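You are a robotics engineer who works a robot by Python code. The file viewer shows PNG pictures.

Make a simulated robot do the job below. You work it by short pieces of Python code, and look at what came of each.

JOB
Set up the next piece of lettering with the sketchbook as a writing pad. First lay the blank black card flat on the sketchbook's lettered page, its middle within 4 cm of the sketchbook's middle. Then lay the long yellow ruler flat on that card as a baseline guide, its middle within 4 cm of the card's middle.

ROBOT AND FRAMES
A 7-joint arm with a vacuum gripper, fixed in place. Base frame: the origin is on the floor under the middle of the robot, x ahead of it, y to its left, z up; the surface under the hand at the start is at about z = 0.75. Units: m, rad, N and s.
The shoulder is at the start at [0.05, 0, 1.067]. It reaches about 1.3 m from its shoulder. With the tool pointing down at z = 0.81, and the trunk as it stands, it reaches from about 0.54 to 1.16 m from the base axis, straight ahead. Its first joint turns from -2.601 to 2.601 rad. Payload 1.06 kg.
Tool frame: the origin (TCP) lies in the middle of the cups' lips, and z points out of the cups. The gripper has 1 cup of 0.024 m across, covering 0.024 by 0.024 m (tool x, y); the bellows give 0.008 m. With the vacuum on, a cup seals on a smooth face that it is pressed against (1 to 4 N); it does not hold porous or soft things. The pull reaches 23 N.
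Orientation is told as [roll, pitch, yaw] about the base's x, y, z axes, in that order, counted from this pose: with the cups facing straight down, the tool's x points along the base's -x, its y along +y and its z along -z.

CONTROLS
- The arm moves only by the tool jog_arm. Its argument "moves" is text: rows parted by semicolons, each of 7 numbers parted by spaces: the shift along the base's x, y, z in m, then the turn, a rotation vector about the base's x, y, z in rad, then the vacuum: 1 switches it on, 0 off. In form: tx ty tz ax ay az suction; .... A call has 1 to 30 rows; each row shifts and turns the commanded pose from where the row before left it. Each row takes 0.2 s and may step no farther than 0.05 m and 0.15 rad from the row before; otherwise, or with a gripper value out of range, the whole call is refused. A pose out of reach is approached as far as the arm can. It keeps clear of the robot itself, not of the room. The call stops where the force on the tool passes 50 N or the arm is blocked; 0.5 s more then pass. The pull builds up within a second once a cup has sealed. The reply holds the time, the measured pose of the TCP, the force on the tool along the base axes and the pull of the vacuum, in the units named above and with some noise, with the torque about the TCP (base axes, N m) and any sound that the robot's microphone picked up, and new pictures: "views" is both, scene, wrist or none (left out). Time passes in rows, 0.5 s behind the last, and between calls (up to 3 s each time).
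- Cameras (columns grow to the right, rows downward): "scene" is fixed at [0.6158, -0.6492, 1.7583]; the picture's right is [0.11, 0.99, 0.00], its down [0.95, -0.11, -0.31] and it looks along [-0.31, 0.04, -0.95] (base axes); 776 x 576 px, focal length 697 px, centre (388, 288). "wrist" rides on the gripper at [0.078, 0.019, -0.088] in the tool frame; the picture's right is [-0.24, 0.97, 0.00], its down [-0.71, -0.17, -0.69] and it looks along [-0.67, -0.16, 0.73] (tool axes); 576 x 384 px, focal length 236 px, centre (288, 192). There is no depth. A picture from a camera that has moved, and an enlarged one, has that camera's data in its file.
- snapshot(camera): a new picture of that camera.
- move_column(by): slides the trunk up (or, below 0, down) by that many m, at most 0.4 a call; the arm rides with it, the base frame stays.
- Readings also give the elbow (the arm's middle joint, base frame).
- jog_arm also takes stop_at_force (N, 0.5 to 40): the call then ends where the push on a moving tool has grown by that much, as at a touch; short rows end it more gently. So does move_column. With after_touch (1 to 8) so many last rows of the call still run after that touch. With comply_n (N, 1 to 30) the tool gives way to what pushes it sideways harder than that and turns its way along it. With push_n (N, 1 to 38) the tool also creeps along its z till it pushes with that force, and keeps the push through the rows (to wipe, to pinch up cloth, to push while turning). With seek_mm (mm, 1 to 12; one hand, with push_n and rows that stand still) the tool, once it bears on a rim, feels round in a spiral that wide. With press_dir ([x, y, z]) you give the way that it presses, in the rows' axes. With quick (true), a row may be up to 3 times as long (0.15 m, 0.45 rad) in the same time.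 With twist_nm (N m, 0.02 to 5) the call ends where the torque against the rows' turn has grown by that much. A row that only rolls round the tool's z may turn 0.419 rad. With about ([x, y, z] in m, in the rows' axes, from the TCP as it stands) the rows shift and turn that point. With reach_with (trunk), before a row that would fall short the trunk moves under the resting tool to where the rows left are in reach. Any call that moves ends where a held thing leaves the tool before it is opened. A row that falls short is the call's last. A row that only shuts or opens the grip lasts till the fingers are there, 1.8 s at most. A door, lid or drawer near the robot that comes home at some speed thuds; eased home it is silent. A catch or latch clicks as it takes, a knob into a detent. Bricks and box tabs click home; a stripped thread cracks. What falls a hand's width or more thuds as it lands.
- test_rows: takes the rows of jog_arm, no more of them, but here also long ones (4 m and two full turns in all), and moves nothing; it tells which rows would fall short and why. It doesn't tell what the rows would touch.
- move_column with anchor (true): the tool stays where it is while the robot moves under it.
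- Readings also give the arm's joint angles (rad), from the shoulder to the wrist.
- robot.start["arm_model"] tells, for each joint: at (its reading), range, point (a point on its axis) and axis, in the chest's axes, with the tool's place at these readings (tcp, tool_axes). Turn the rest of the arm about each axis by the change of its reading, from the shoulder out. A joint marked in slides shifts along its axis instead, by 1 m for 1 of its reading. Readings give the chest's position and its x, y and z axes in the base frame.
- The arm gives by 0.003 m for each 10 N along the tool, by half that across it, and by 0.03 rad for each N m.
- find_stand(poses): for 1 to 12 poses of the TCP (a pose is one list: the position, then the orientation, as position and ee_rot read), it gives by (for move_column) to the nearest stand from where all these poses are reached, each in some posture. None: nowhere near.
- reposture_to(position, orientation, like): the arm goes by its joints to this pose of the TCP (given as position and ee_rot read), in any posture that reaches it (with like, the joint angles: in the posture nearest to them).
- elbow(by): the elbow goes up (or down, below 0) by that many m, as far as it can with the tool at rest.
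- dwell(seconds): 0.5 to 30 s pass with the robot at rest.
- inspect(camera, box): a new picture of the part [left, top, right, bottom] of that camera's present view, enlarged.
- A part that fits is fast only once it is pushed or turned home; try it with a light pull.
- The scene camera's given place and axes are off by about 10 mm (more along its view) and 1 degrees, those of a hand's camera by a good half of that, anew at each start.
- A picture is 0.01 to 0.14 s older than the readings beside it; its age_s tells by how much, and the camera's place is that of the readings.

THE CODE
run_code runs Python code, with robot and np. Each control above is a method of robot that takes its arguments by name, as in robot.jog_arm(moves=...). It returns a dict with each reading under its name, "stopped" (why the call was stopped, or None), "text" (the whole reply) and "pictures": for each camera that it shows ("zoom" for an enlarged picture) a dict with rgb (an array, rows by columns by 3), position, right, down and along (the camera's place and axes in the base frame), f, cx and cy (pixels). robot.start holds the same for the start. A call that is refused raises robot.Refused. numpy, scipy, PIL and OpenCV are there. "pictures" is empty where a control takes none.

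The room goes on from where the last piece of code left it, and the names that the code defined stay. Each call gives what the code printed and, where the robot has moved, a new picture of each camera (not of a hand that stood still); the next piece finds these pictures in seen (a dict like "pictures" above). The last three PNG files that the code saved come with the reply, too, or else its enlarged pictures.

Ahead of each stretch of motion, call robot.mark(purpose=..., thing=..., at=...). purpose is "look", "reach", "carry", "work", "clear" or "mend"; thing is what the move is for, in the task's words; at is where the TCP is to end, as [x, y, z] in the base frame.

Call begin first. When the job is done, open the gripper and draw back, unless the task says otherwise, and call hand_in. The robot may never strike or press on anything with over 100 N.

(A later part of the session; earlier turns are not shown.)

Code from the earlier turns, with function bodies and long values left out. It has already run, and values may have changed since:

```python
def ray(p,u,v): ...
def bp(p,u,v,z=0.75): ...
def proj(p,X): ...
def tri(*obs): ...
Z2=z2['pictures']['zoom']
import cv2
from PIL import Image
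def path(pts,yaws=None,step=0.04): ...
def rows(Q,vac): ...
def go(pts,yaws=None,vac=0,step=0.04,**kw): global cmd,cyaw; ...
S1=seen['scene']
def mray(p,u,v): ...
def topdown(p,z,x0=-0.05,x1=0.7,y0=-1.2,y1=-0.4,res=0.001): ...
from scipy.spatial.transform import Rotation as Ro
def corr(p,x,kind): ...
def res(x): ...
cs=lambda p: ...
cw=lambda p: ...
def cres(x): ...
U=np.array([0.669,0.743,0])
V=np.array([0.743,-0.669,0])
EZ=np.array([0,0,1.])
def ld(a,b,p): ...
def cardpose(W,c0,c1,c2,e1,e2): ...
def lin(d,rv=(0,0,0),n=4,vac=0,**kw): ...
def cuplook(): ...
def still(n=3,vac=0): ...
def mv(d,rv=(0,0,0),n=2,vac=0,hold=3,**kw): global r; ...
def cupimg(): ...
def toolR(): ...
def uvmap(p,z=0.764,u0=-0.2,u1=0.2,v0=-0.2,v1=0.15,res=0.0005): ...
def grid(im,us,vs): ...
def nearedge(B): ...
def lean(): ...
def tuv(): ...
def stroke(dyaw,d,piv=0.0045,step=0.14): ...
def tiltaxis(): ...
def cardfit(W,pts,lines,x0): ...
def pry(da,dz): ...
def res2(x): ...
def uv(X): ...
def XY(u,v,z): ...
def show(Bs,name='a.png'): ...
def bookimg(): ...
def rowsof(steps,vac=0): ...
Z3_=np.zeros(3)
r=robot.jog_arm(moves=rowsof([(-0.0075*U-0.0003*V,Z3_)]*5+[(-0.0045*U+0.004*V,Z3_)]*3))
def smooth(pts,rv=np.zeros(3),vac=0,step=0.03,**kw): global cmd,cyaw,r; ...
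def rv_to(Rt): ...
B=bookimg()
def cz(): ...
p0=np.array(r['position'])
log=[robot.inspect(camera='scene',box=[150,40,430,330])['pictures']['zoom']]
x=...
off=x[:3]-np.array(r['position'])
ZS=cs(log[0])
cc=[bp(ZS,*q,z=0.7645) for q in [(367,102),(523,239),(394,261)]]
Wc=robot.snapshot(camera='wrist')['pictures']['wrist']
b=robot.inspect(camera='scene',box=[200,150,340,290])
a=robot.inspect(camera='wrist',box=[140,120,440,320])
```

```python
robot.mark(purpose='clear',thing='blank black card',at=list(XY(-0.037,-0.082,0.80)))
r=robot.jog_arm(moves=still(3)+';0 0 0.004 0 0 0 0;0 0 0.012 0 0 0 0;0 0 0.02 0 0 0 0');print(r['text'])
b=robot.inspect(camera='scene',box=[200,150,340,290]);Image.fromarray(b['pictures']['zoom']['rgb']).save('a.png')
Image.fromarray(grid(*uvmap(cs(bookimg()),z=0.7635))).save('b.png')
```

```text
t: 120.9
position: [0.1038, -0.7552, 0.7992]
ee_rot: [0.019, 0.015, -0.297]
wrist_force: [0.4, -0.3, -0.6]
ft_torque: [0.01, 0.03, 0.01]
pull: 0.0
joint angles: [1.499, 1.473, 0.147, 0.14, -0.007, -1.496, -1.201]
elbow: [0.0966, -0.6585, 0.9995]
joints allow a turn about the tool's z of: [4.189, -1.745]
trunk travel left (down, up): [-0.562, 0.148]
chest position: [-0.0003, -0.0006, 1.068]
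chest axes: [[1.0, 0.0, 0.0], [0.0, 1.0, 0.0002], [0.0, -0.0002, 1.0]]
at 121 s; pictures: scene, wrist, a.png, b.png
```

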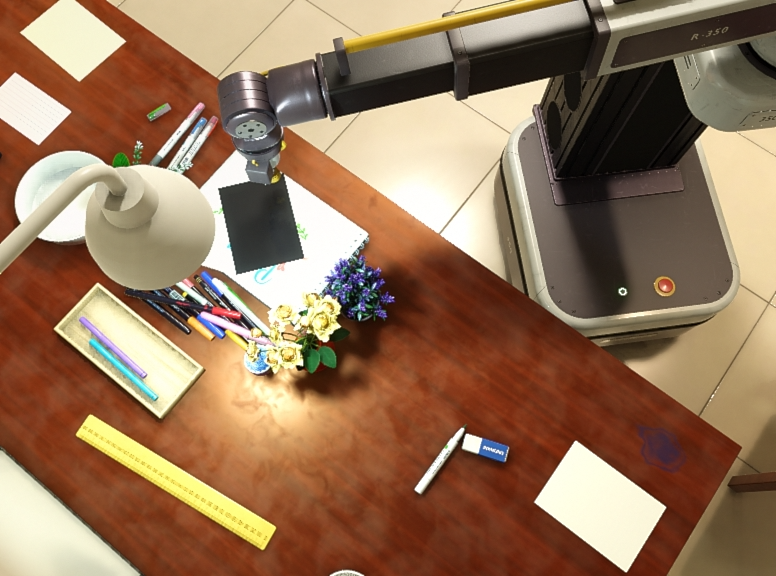

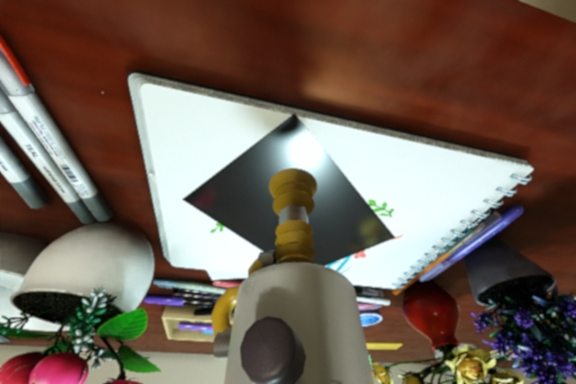

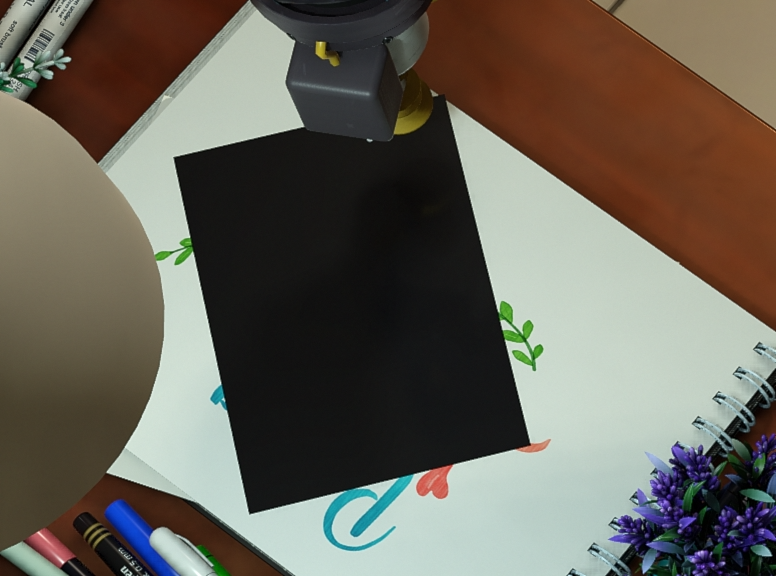

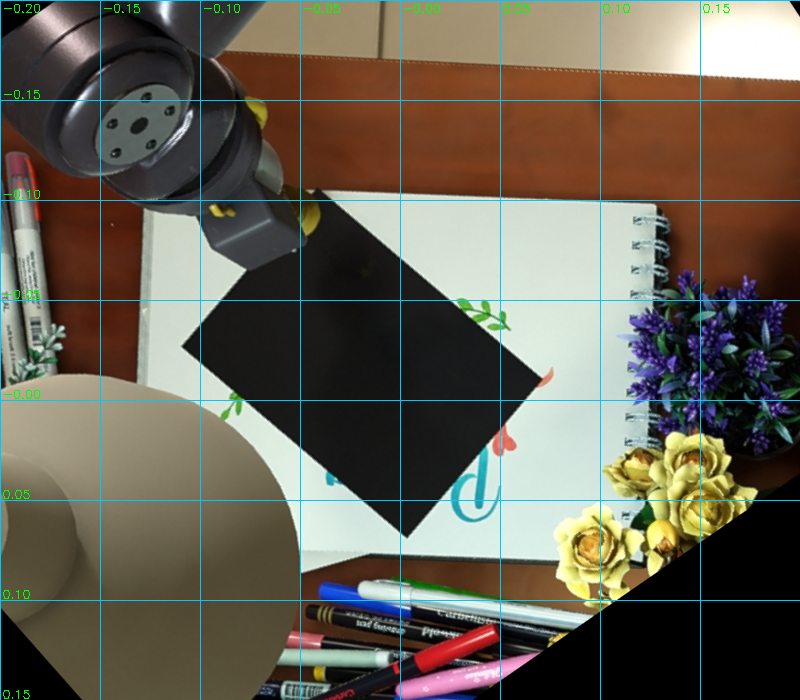

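```python
rc=np.array([bp(cs(Z2),*q,z=0.7525) for q in [(119,92),(677,429),(637,501),(76,156)]]);print(rc,rc.mean(0))
RC=rc.mean(0)
robot.mark(purpose='reach',thing='long yellow ruler',at=[RC[0],RC[1],0.752])
smooth([[0.16,-0.685,0.885],[0.32,-0.615,0.905],[0.48,-0.68,0.885],[0.533,-0.85,0.815],[RC[0],RC[1],0.772]],rv_to(Ro.from_euler('z',0.3)),step=0.042)
Wr=robot.snapshot(camera='wrist')['pictures']['wrist']
im=topdown(cw(Wr),0.7525,x0=0.4,x1=0.66,y0=-1.1,y1=-0.77,res=0.0004)
cv2.circle(im,(int((r['position'][1]+1.1)/0.0004),int((r['position'][0]-0.4)/0.0004)),30,(255,0,0),1);Image.fromarray(im).save('a.png')
```

```text
[[ 0.422  -1.0471  0.7525]
 [ 0.6073 -0.7961  0.7525]
 [ 0.6355 -0.8163  0.7525]
 [ 0.4496 -1.0671  0.7525]] [ 0.5286 -0.9317  0.7525]
125.4 [0.5288, -0.9291, 0.7719] [0.001, 0.002, 0.296] [0.3, -0.7, -0.1] [-0.01, 0.01, 0.0] pull 0.0 None (0.1181, 0.3495) []
at 125 s; pictures: scene, wrist, a.png
```

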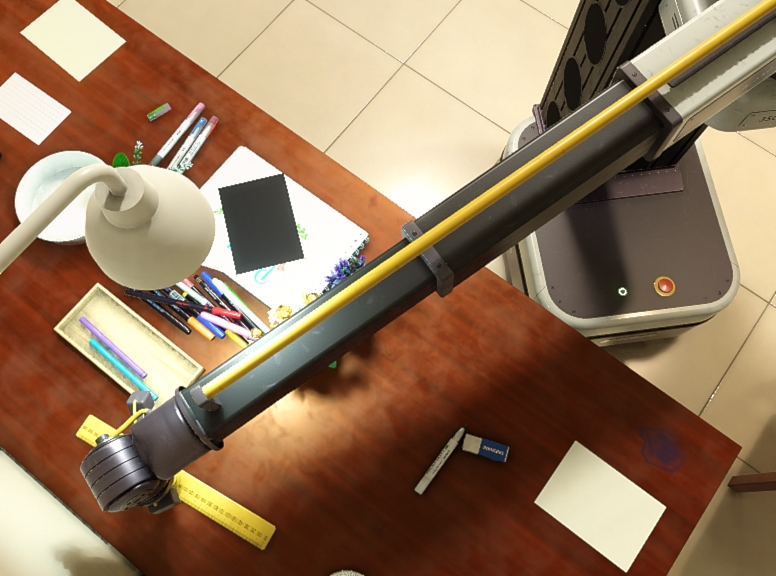

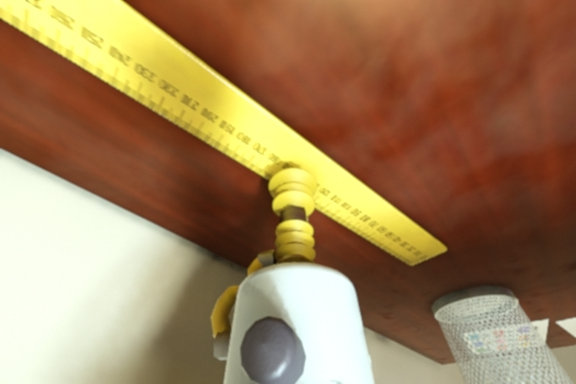

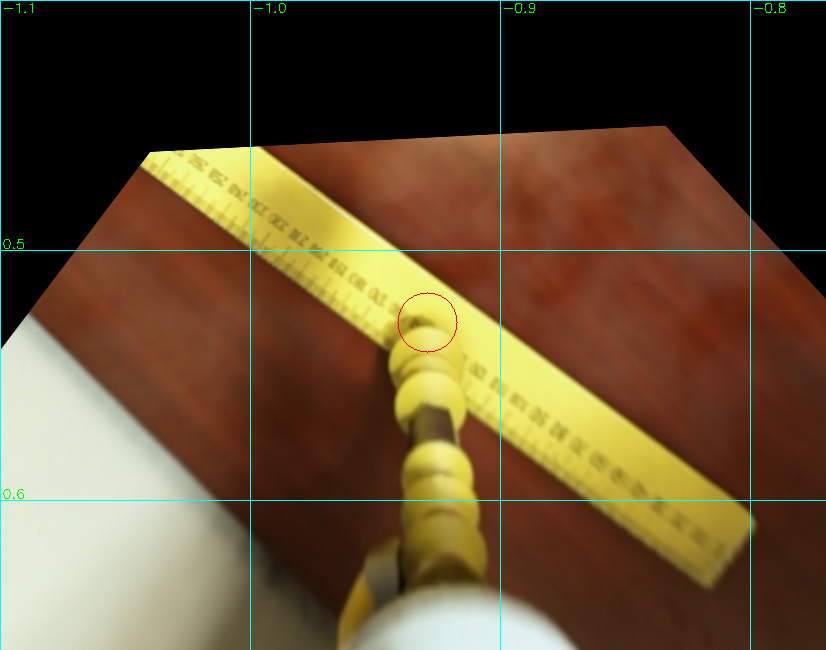

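```python
r=robot.jog_arm(moves='0 -0.001 -0.010 0 0 0 0;0 -0.0005 -0.005 0 0 0 0;0 0 -0.003 0 0 0 0;0 0 -0.002 0 0 0 0;0 0 -0.002 0 0 0 0;'+still(2));print(r['position'],r['mean force']);a0=cz()
if r['mean force'][2]>1.0:
    mv([0,0,0],n=1,hold=2,vac=1)
Image.fromarray(np.hstack([a0,cz()])).save('a.png')
```

```text
[0.5291, -0.9305, 0.7499] [0.17, -0.02, 1.7]
128.1 [0.5291, -0.9305, 0.7499] [0.001, 0.001, 0.294] Fuvz [-0.21  0.16  0.84] Tuvz [ 0.03 -0.03 -0.01] pull 22.4 None
at 128 s; pictures: scene, wrist, a.png
```

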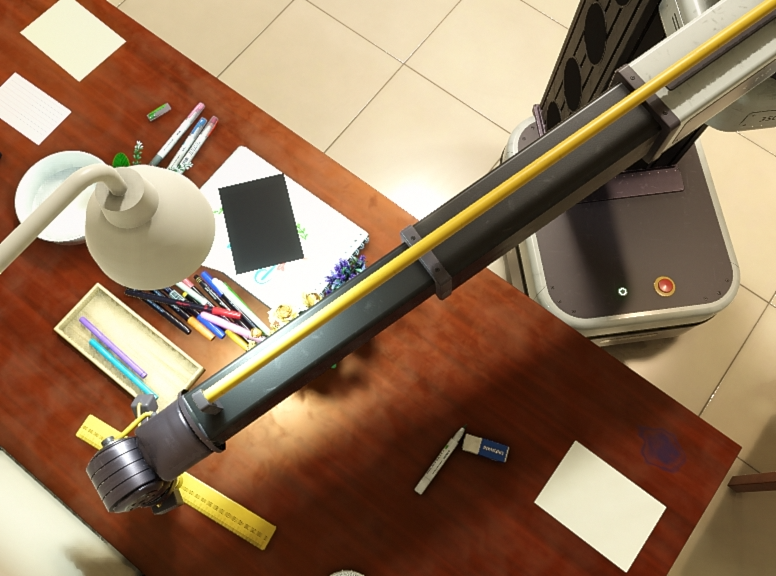

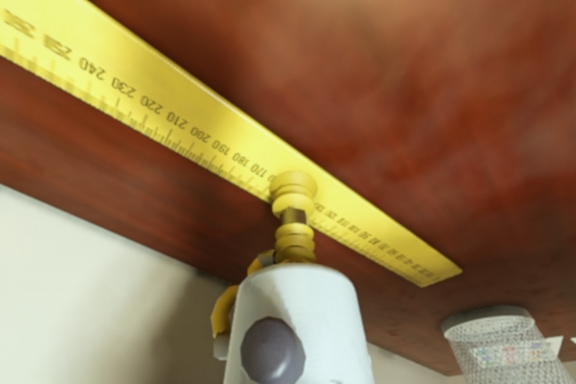

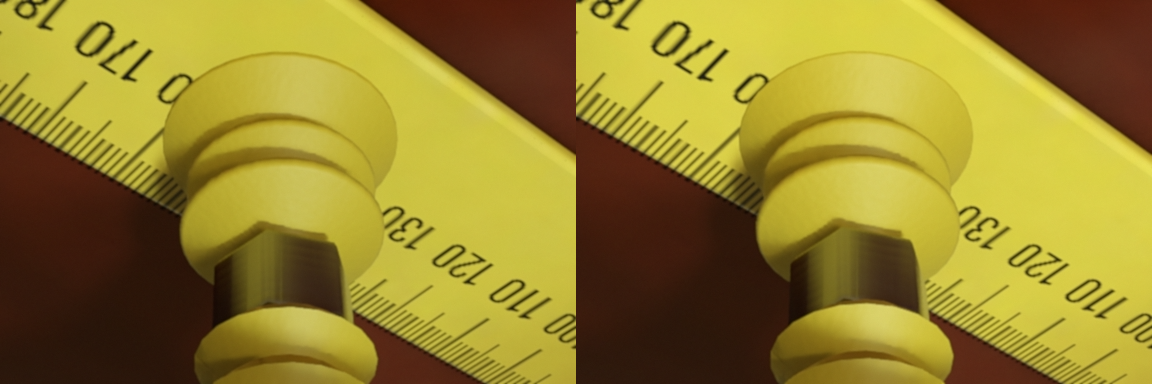

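```python
cmd=np.array(r['position'],float);cyaw=0.0
TG=XY(-0.032,-0.030,0.773)
wp=[[0.530,-0.924,0.79],[0.535,-0.82,0.868],[0.48,-0.68,0.918],[0.32,-0.615,0.922],[0.15,-0.70,0.908],[0.115,-0.78,0.845],[0.135,-0.788,0.792],TG]
ang=np.radians(np.array([53.5,52,42,25,12,7.7,7.7,7.7])-53.5)
Q=path(wp,ang,0.04);print(len(Q)-1,TG)
obs={'roses':[(0.345,-0.747,0.865,0.028),(0.366,-0.70,0.865,0.028),(0.342,-0.69,0.858,0.025),(0.3245,-0.71,0.843,0.025),(0.404,-0.75,0.862,0.027),(0.369,-0.787,0.863,0.014),(0.395,-0.795,0.85,0.025),(0.41,-0.775,0.85,0.025),(0.368,-0.725,0.878,0.014),(0.41,-0.70,0.83,0.03)],'lav':[(0.31,-0.645,0.80,0.06)],'mesh':[(0.71,-0.72,0.83,0.06)],'white':[(0.10,-0.868,0.826,0.012),(0.14,-0.905,0.865,0.035),(0.135,-0.875,0.83,0.015)]}
Qf=np.array([Q[i]+(Q[i+1]-Q[i])*t for i in range(len(Q)-1) for t in np.linspace(0,1,5)])
cl={}
for k,S in obs.items():
    m=9
    for q in Qf:
        a=q[3]+np.radians(53.5);R=Ro.from_euler('z',a).as_matrix()
        for s in S:
            d=np.abs(R.T@(np.array(s[:3])-q[:3]))-[0.158,0.018,0.002];m=min(m,np.linalg.norm(np.maximum(d,0))-s[3])
    cl[k]=round(m,3)
print(cl,'lamp',min(np.linalg.norm(q[:2]-[0.345,-0.83]) for q in Qf))
assert min(cl.values())>0.02 and len(Q)<=31
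robot.mark(purpose='carry',thing='long yellow ruler',at=[TG[0],TG[1],0.764])
r=robot.jog_arm(moves=rows(Q,1));print(r['text'],tuv())
B=bookimg();Image.fromarray(grid(*uvmap(cs(B),z=r['position'][2]+0.002,u0=-0.22))).save('a.png')
```

```text
26 [ 0.1463 -0.7867  0.773 ]
{'roses': np.float64(0.024), 'lav': np.float64(0.043), 'mesh': np.float64(0.01), 'white': np.float64(0.049)} lamp 0.18951995287526976
Traceback (most recent call last):
  File "code68", line 18, in <module>
    assert min(cl.values())>0.02 and len(Q)<=31
           ^^^^^^^^^^^^^^^^^^^^^^^^^^^^^^^^^^^^
AssertionError
at 128 s; pictures: none, as the robot has not moved
```

```python
print('mesh base',bp(cw(Wr),433,308),bp(cw(Wr),518,296))
mc=(bp(cw(Wr),433,308)+bp(cw(Wr),518,296))/2
obs['mesh']=[(mc[0],mc[1],0.83,0.06)]
wp=[[0.529,-0.927,0.80],[0.522,-0.84,0.880],[0.475,-0.69,0.922],[0.32,-0.615,0.924],[0.15,-0.70,0.908],[0.115,-0.78,0.845],[0.135,-0.788,0.792],TG]
ang=np.radians(np.array([53.5,53,44,25,12,7.7,7.7,7.7])-53.5)
Q=path(wp,ang,0.04)
Qf=np.array([Q[i]+(Q[i+1]-Q[i])*t for i in range(len(Q)-1) for t in np.linspace(0,1,5)])
for k,S in obs.items():
    m=9
    for q in Qf:
        R=Ro.from_euler('z',q[3]+np.radians(53.5)).as_matrix()
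        for s in S:
            d=np.abs(R.T@(np.array(s[:3])-q[:3]))-[0.158,0.018,0.002];m=min(m,np.linalg.norm(np.maximum(d,0))-s[3])
    cl[k]=round(m,3)
lp=np.array([0.345,-0.83]);sh=np.array([0.05,0])
def boomd(q):
    d=q[:2]-sh;t=np.clip((lp-sh)@d/(d@d),0,1);return np.linalg.norm(sh+t*d-lp),1.067+t*(q[2]+0.193-1.067)
print(cl,[np.round(boomd(q),3).tolist() for q in Q[:12]])
assert min(cl.values())>0.02 and len(Q)<=31
robot.mark(purpose='carry',thing='long yellow ruler',at=[TG[0],TG[1],0.764])
r=robot.jog_arm(moves=rows(Q,1));print(r['text'],tuv())
B=bookimg();Image.fromarray(grid(*uvmap(cs(B),z=r['position'][2]+0.002,u0=-0.22))).save('a.png')
```

```text
mesh base [ 0.736  -0.7469  0.75  ] [ 0.6976 -0.669   0.75  ]
{'roses': np.float64(0.028), 'lav': np.float64(0.043), 'mesh': np.float64(0.038), 'white': np.float64(0.049)} [[0.118, 0.963], [0.118, 0.975], [0.119, 0.999], [0.124, 1.027], [0.133, 1.049], [0.145, 1.067], [0.157, 1.081], [0.167, 1.093], [0.176, 1.104], [0.185, 1.112], [0.192, 1.115], [0.196, 1.116]]
t: 133.7
position: [0.146, -0.7909, 0.7715]
ee_rot: [-0.003, 0.006, -0.503]
wrist_force: [-0.6, 0.0, -1.1]
ft_torque: [0.0, 0.03, -0.02]
pull: 22.9
joint angles: [1.45, 1.443, 0.162, 0.159, -0.005, -1.442, -0.948]
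elbow: [0.1329, -0.6901, 0.9775]
joints allow a turn about the tool's z of: [3.84, -1.92]
trunk travel left (down, up): [-0.562, 0.148]
chest position: [-0.0003, -0.0004, 1.0681]
chest axes: [[1.0, 0.0, 0.0], [0.0, 1.0, 0.0], [0.0, 0.0, 1.0]] (-0.0353, -0.0274)
at 134 s; pictures: scene, wrist, a.png
```

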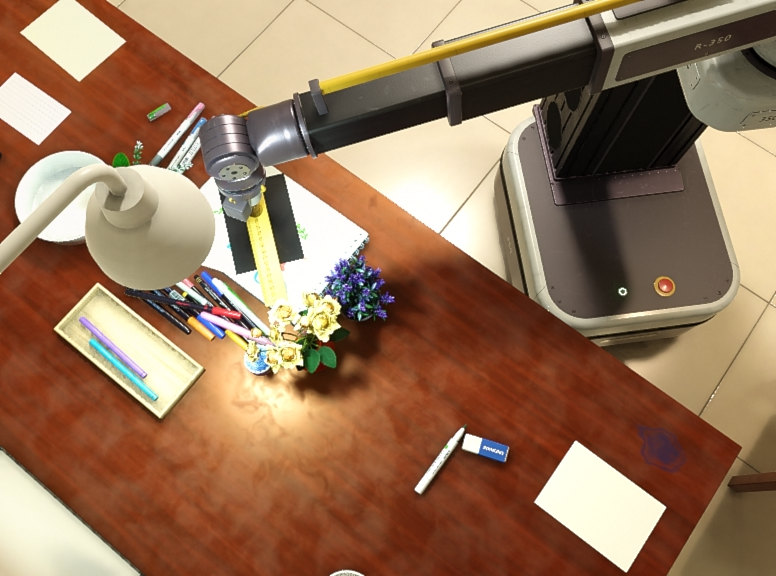

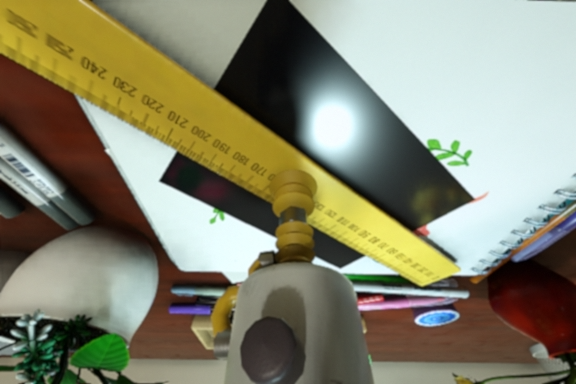

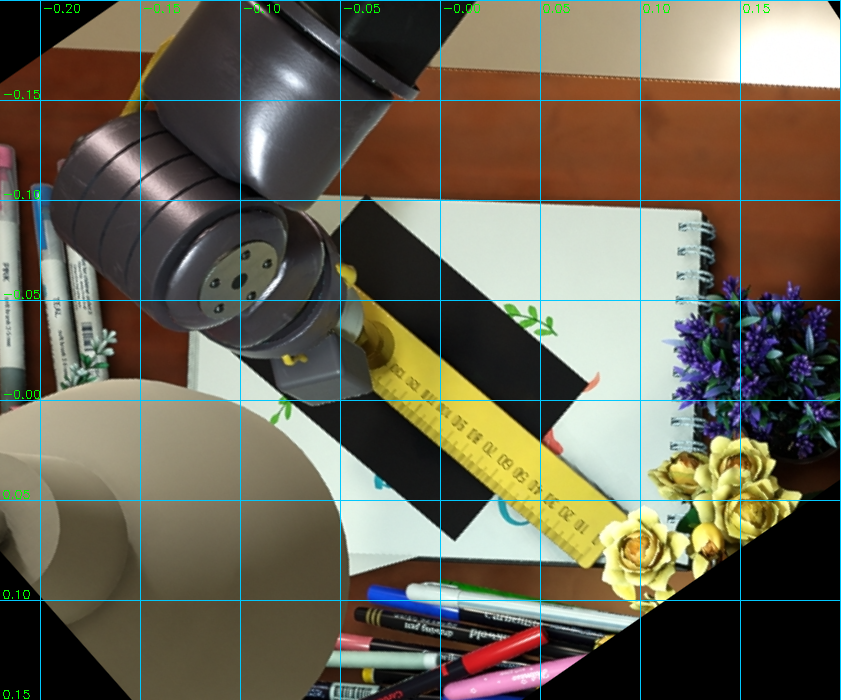

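```python
d=0.002*U-0.003*V
r=robot.jog_arm(moves=rowsof([(d-0.002*EZ,[0.003,-0.005,0]),(-0.002*EZ,Z3_),(-0.0012*EZ,Z3_),(-0.001*EZ,Z3_)],1)+';'+still(3,1));print(r['text'],tuv())
b=robot.inspect(camera='scene',box=[225,205,325,315]);Image.fromarray(b['pictures']['zoom']['rgb']).save('a.png');Image.fromarray(cz()).save('b.png')
```

```text
t: 135.2
position: [0.1436, -0.7855, 0.7673]
ee_rot: [0.005, 0.0, -0.503]
wrist_force: [0.1, -0.4, 2.9]
mean force: [0.28, 0.08, 3.68]
ft_torque: [0.0, 0.07, 0.01]
pull: 23.0
joint angles: [1.452, 1.435, 0.162, 0.157, 0.003, -1.44, -0.951]
elbow: [0.1298, -0.688, 0.9706]
joints allow a turn about the tool's z of: [3.84, -1.92]
trunk travel left (down, up): [-0.562, 0.148]
chest position: [-0.0004, -0.0002, 1.0681]
chest axes: [[1.0, 0.0, 0.0001], [0.0, 1.0, -0.0003], [-0.0001, 0.0003, 1.0]] (-0.0329, -0.0328)
at 135 s; pictures: scene, wrist, a.png, b.png
```

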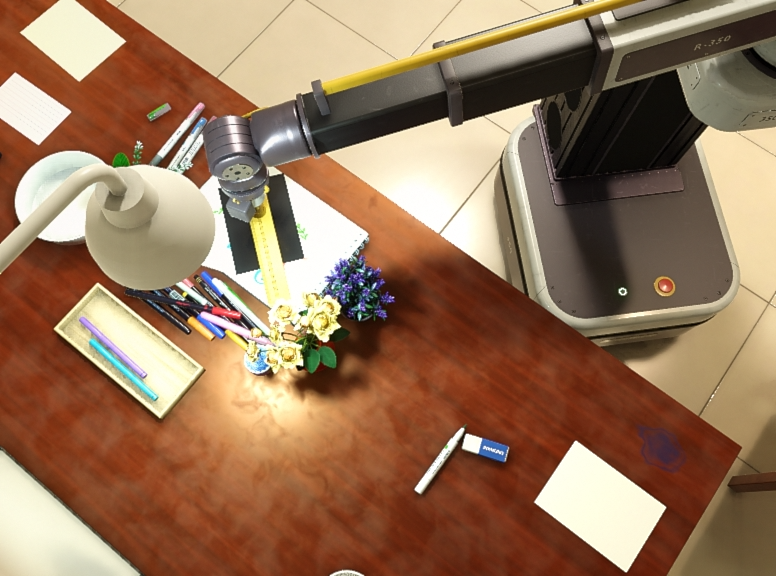

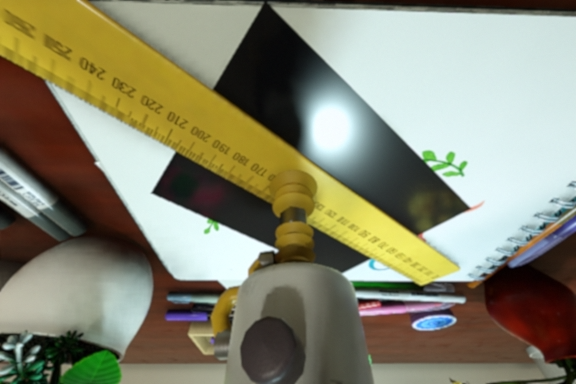

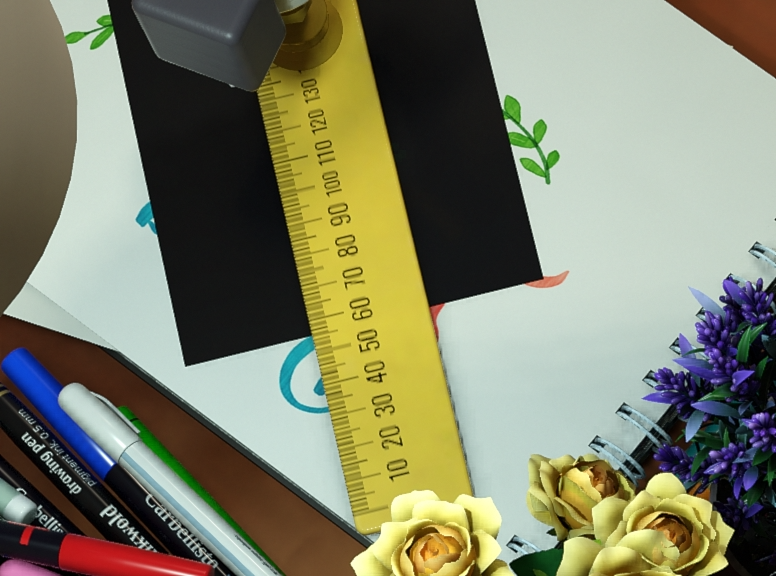

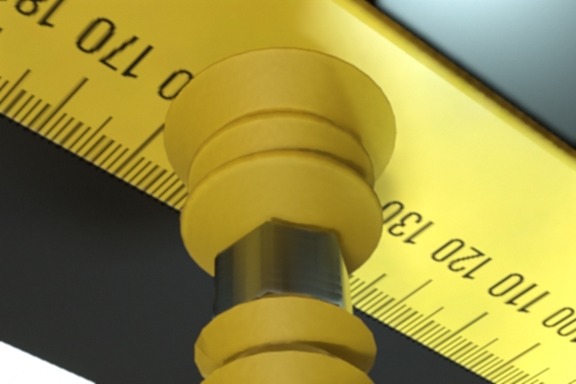

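```python
robot.mark(purpose='clear',thing='long yellow ruler',at=[0.20,-0.62,0.92])
cmd=np.array(r['position'],float)+[0,0,0.008];cyaw=0
Q=path([cmd+[0,0.002,0.04],[0.155,-0.72,0.885],[0.20,-0.62,0.92]],None,0.035)
r=robot.jog_arm(moves=still(3)+';0 0 0.003 0 0 0 0;0 0 0.005 0 0 0 0;'+rows(Q,0));print(r['text'])
BF=bookimg();Image.fromarray(BF['rgb']).save('a.png');Image.fromarray(grid(*uvmap(cs(BF),z=0.766,u0=-0.22,res=0.0004))).save('b.png')
SF=robot.snapshot(camera='scene')['pictures']['scene']
Image.fromarray(cv2.resize(cv2.addWeighted(S1['rgb'],0.5,SF['rgb'],0.5,0)[60:420,0:440],None,fx=2.5,fy=2.5,interpolation=cv2.INTER_CUBIC)).save('c.png')
```

```text
t: 139.2
position: [0.2002, -0.6198, 0.9186]
ee_rot: [0.005, 0.0, -0.503]
wrist_force: [-0.6, -0.1, -0.5]
ft_torque: [-0.01, 0.03, -0.02]
pull: 0.1
joint angles: [1.335, 1.642, 0.082, 0.077, 0.003, -1.646, -0.833]
elbow: [0.1768, -0.5236, 1.1042]
joints allow a turn about the tool's z of: [3.84, -2.094]
trunk travel left (down, up): [-0.562, 0.148]
chest position: [-0.0003, -0.0005, 1.0681]
chest axes: [[1.0, 0.0, 0.0], [0.0, 1.0, 0.0001], [0.0, -0.0001, 1.0]]
at 139 s; pictures: scene, wrist, a.png, b.png, c.png
```

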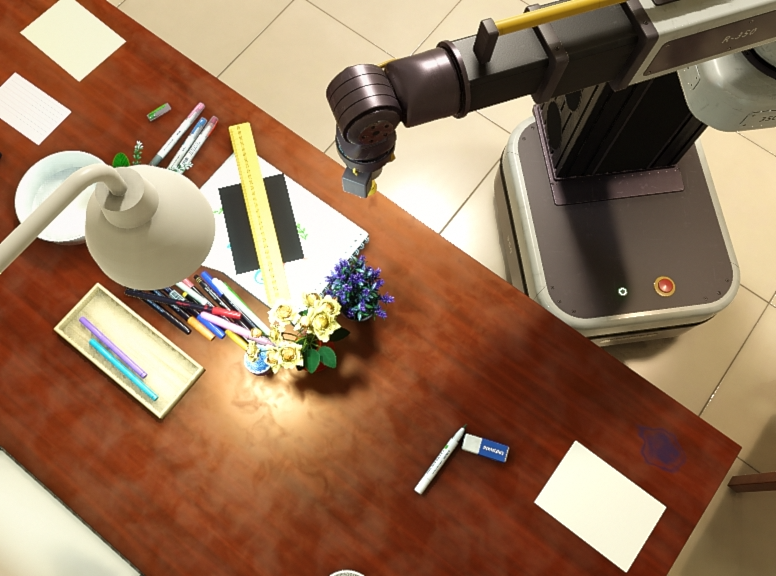

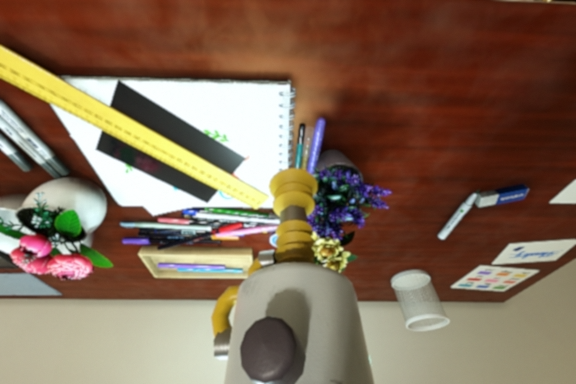

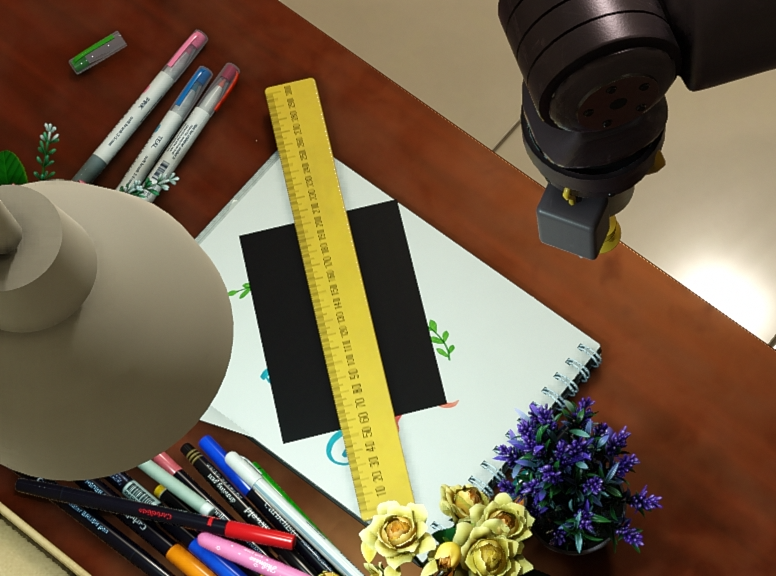

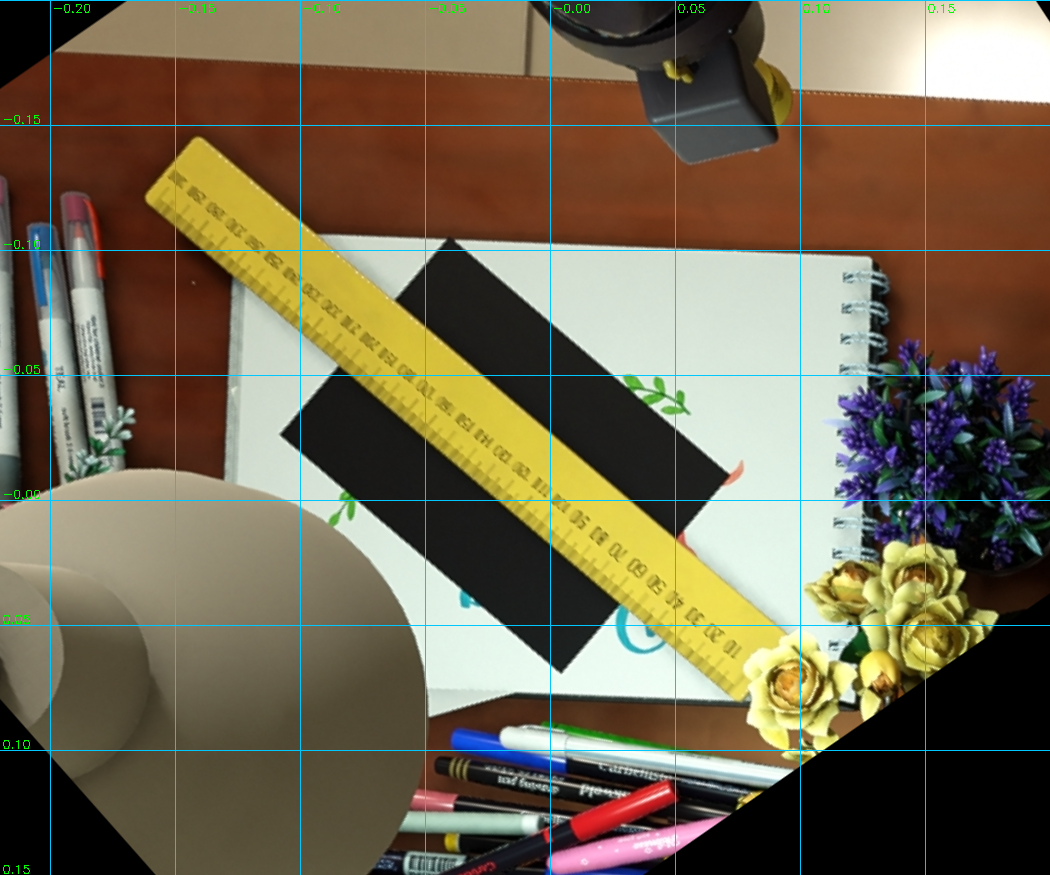

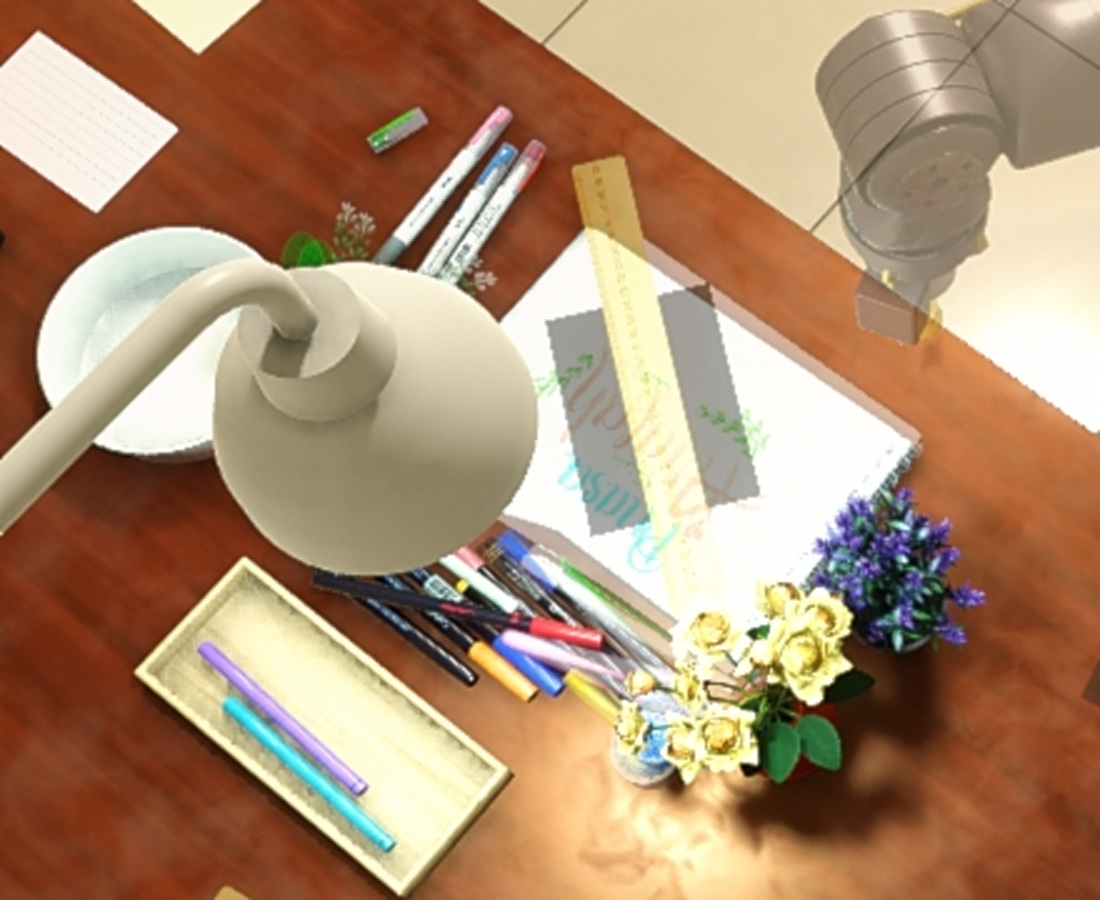

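```python
P=cs(BF)
card=np.mean([bp(P,*q,z=0.765) for q in [(239,235),(398,199),(447,404),(283,444)]],0)
r1,r2=[bp(P,*q,z=0.768) for q in [(263,87),(314,77)]];e=bp(P,361,520,z=0.768)-r1;e/=np.linalg.norm(e);rul=(r1+r2)/2+0.156*e
print('card-book',np.linalg.norm((card-XY(-0.003,-0.0125,0.76))[:2]),'ruler-card',np.linalg.norm((rul-card)[:2]))
a=robot.inspect(camera='wrist',box=[0,30,330,290]);Image.fromarray(a['pictures']['zoom']['rgb']).resize((1152,768),Image.LANCZOS).save('a.png')
```

```text
card-book 0.016200020227841377 ruler-card 0.019727472953515228
at 139 s; pictures: a.png
```

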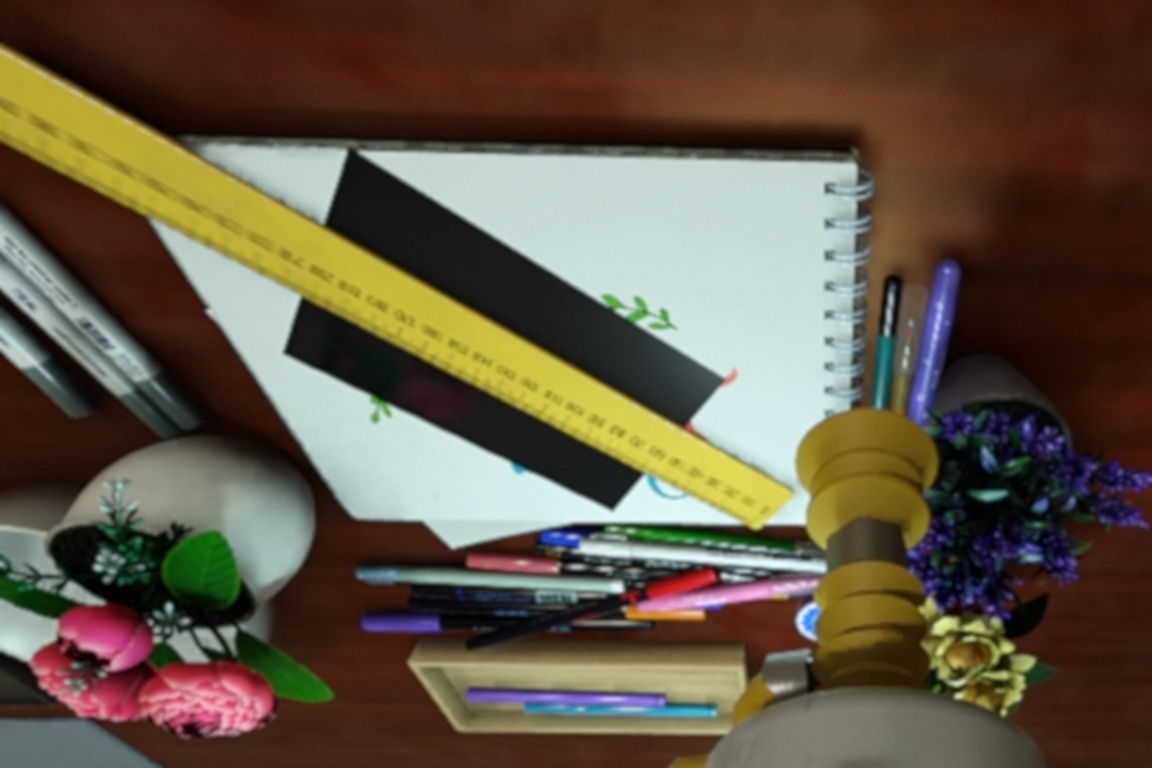

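Request:
hand_in()

```text
Handed in.
```

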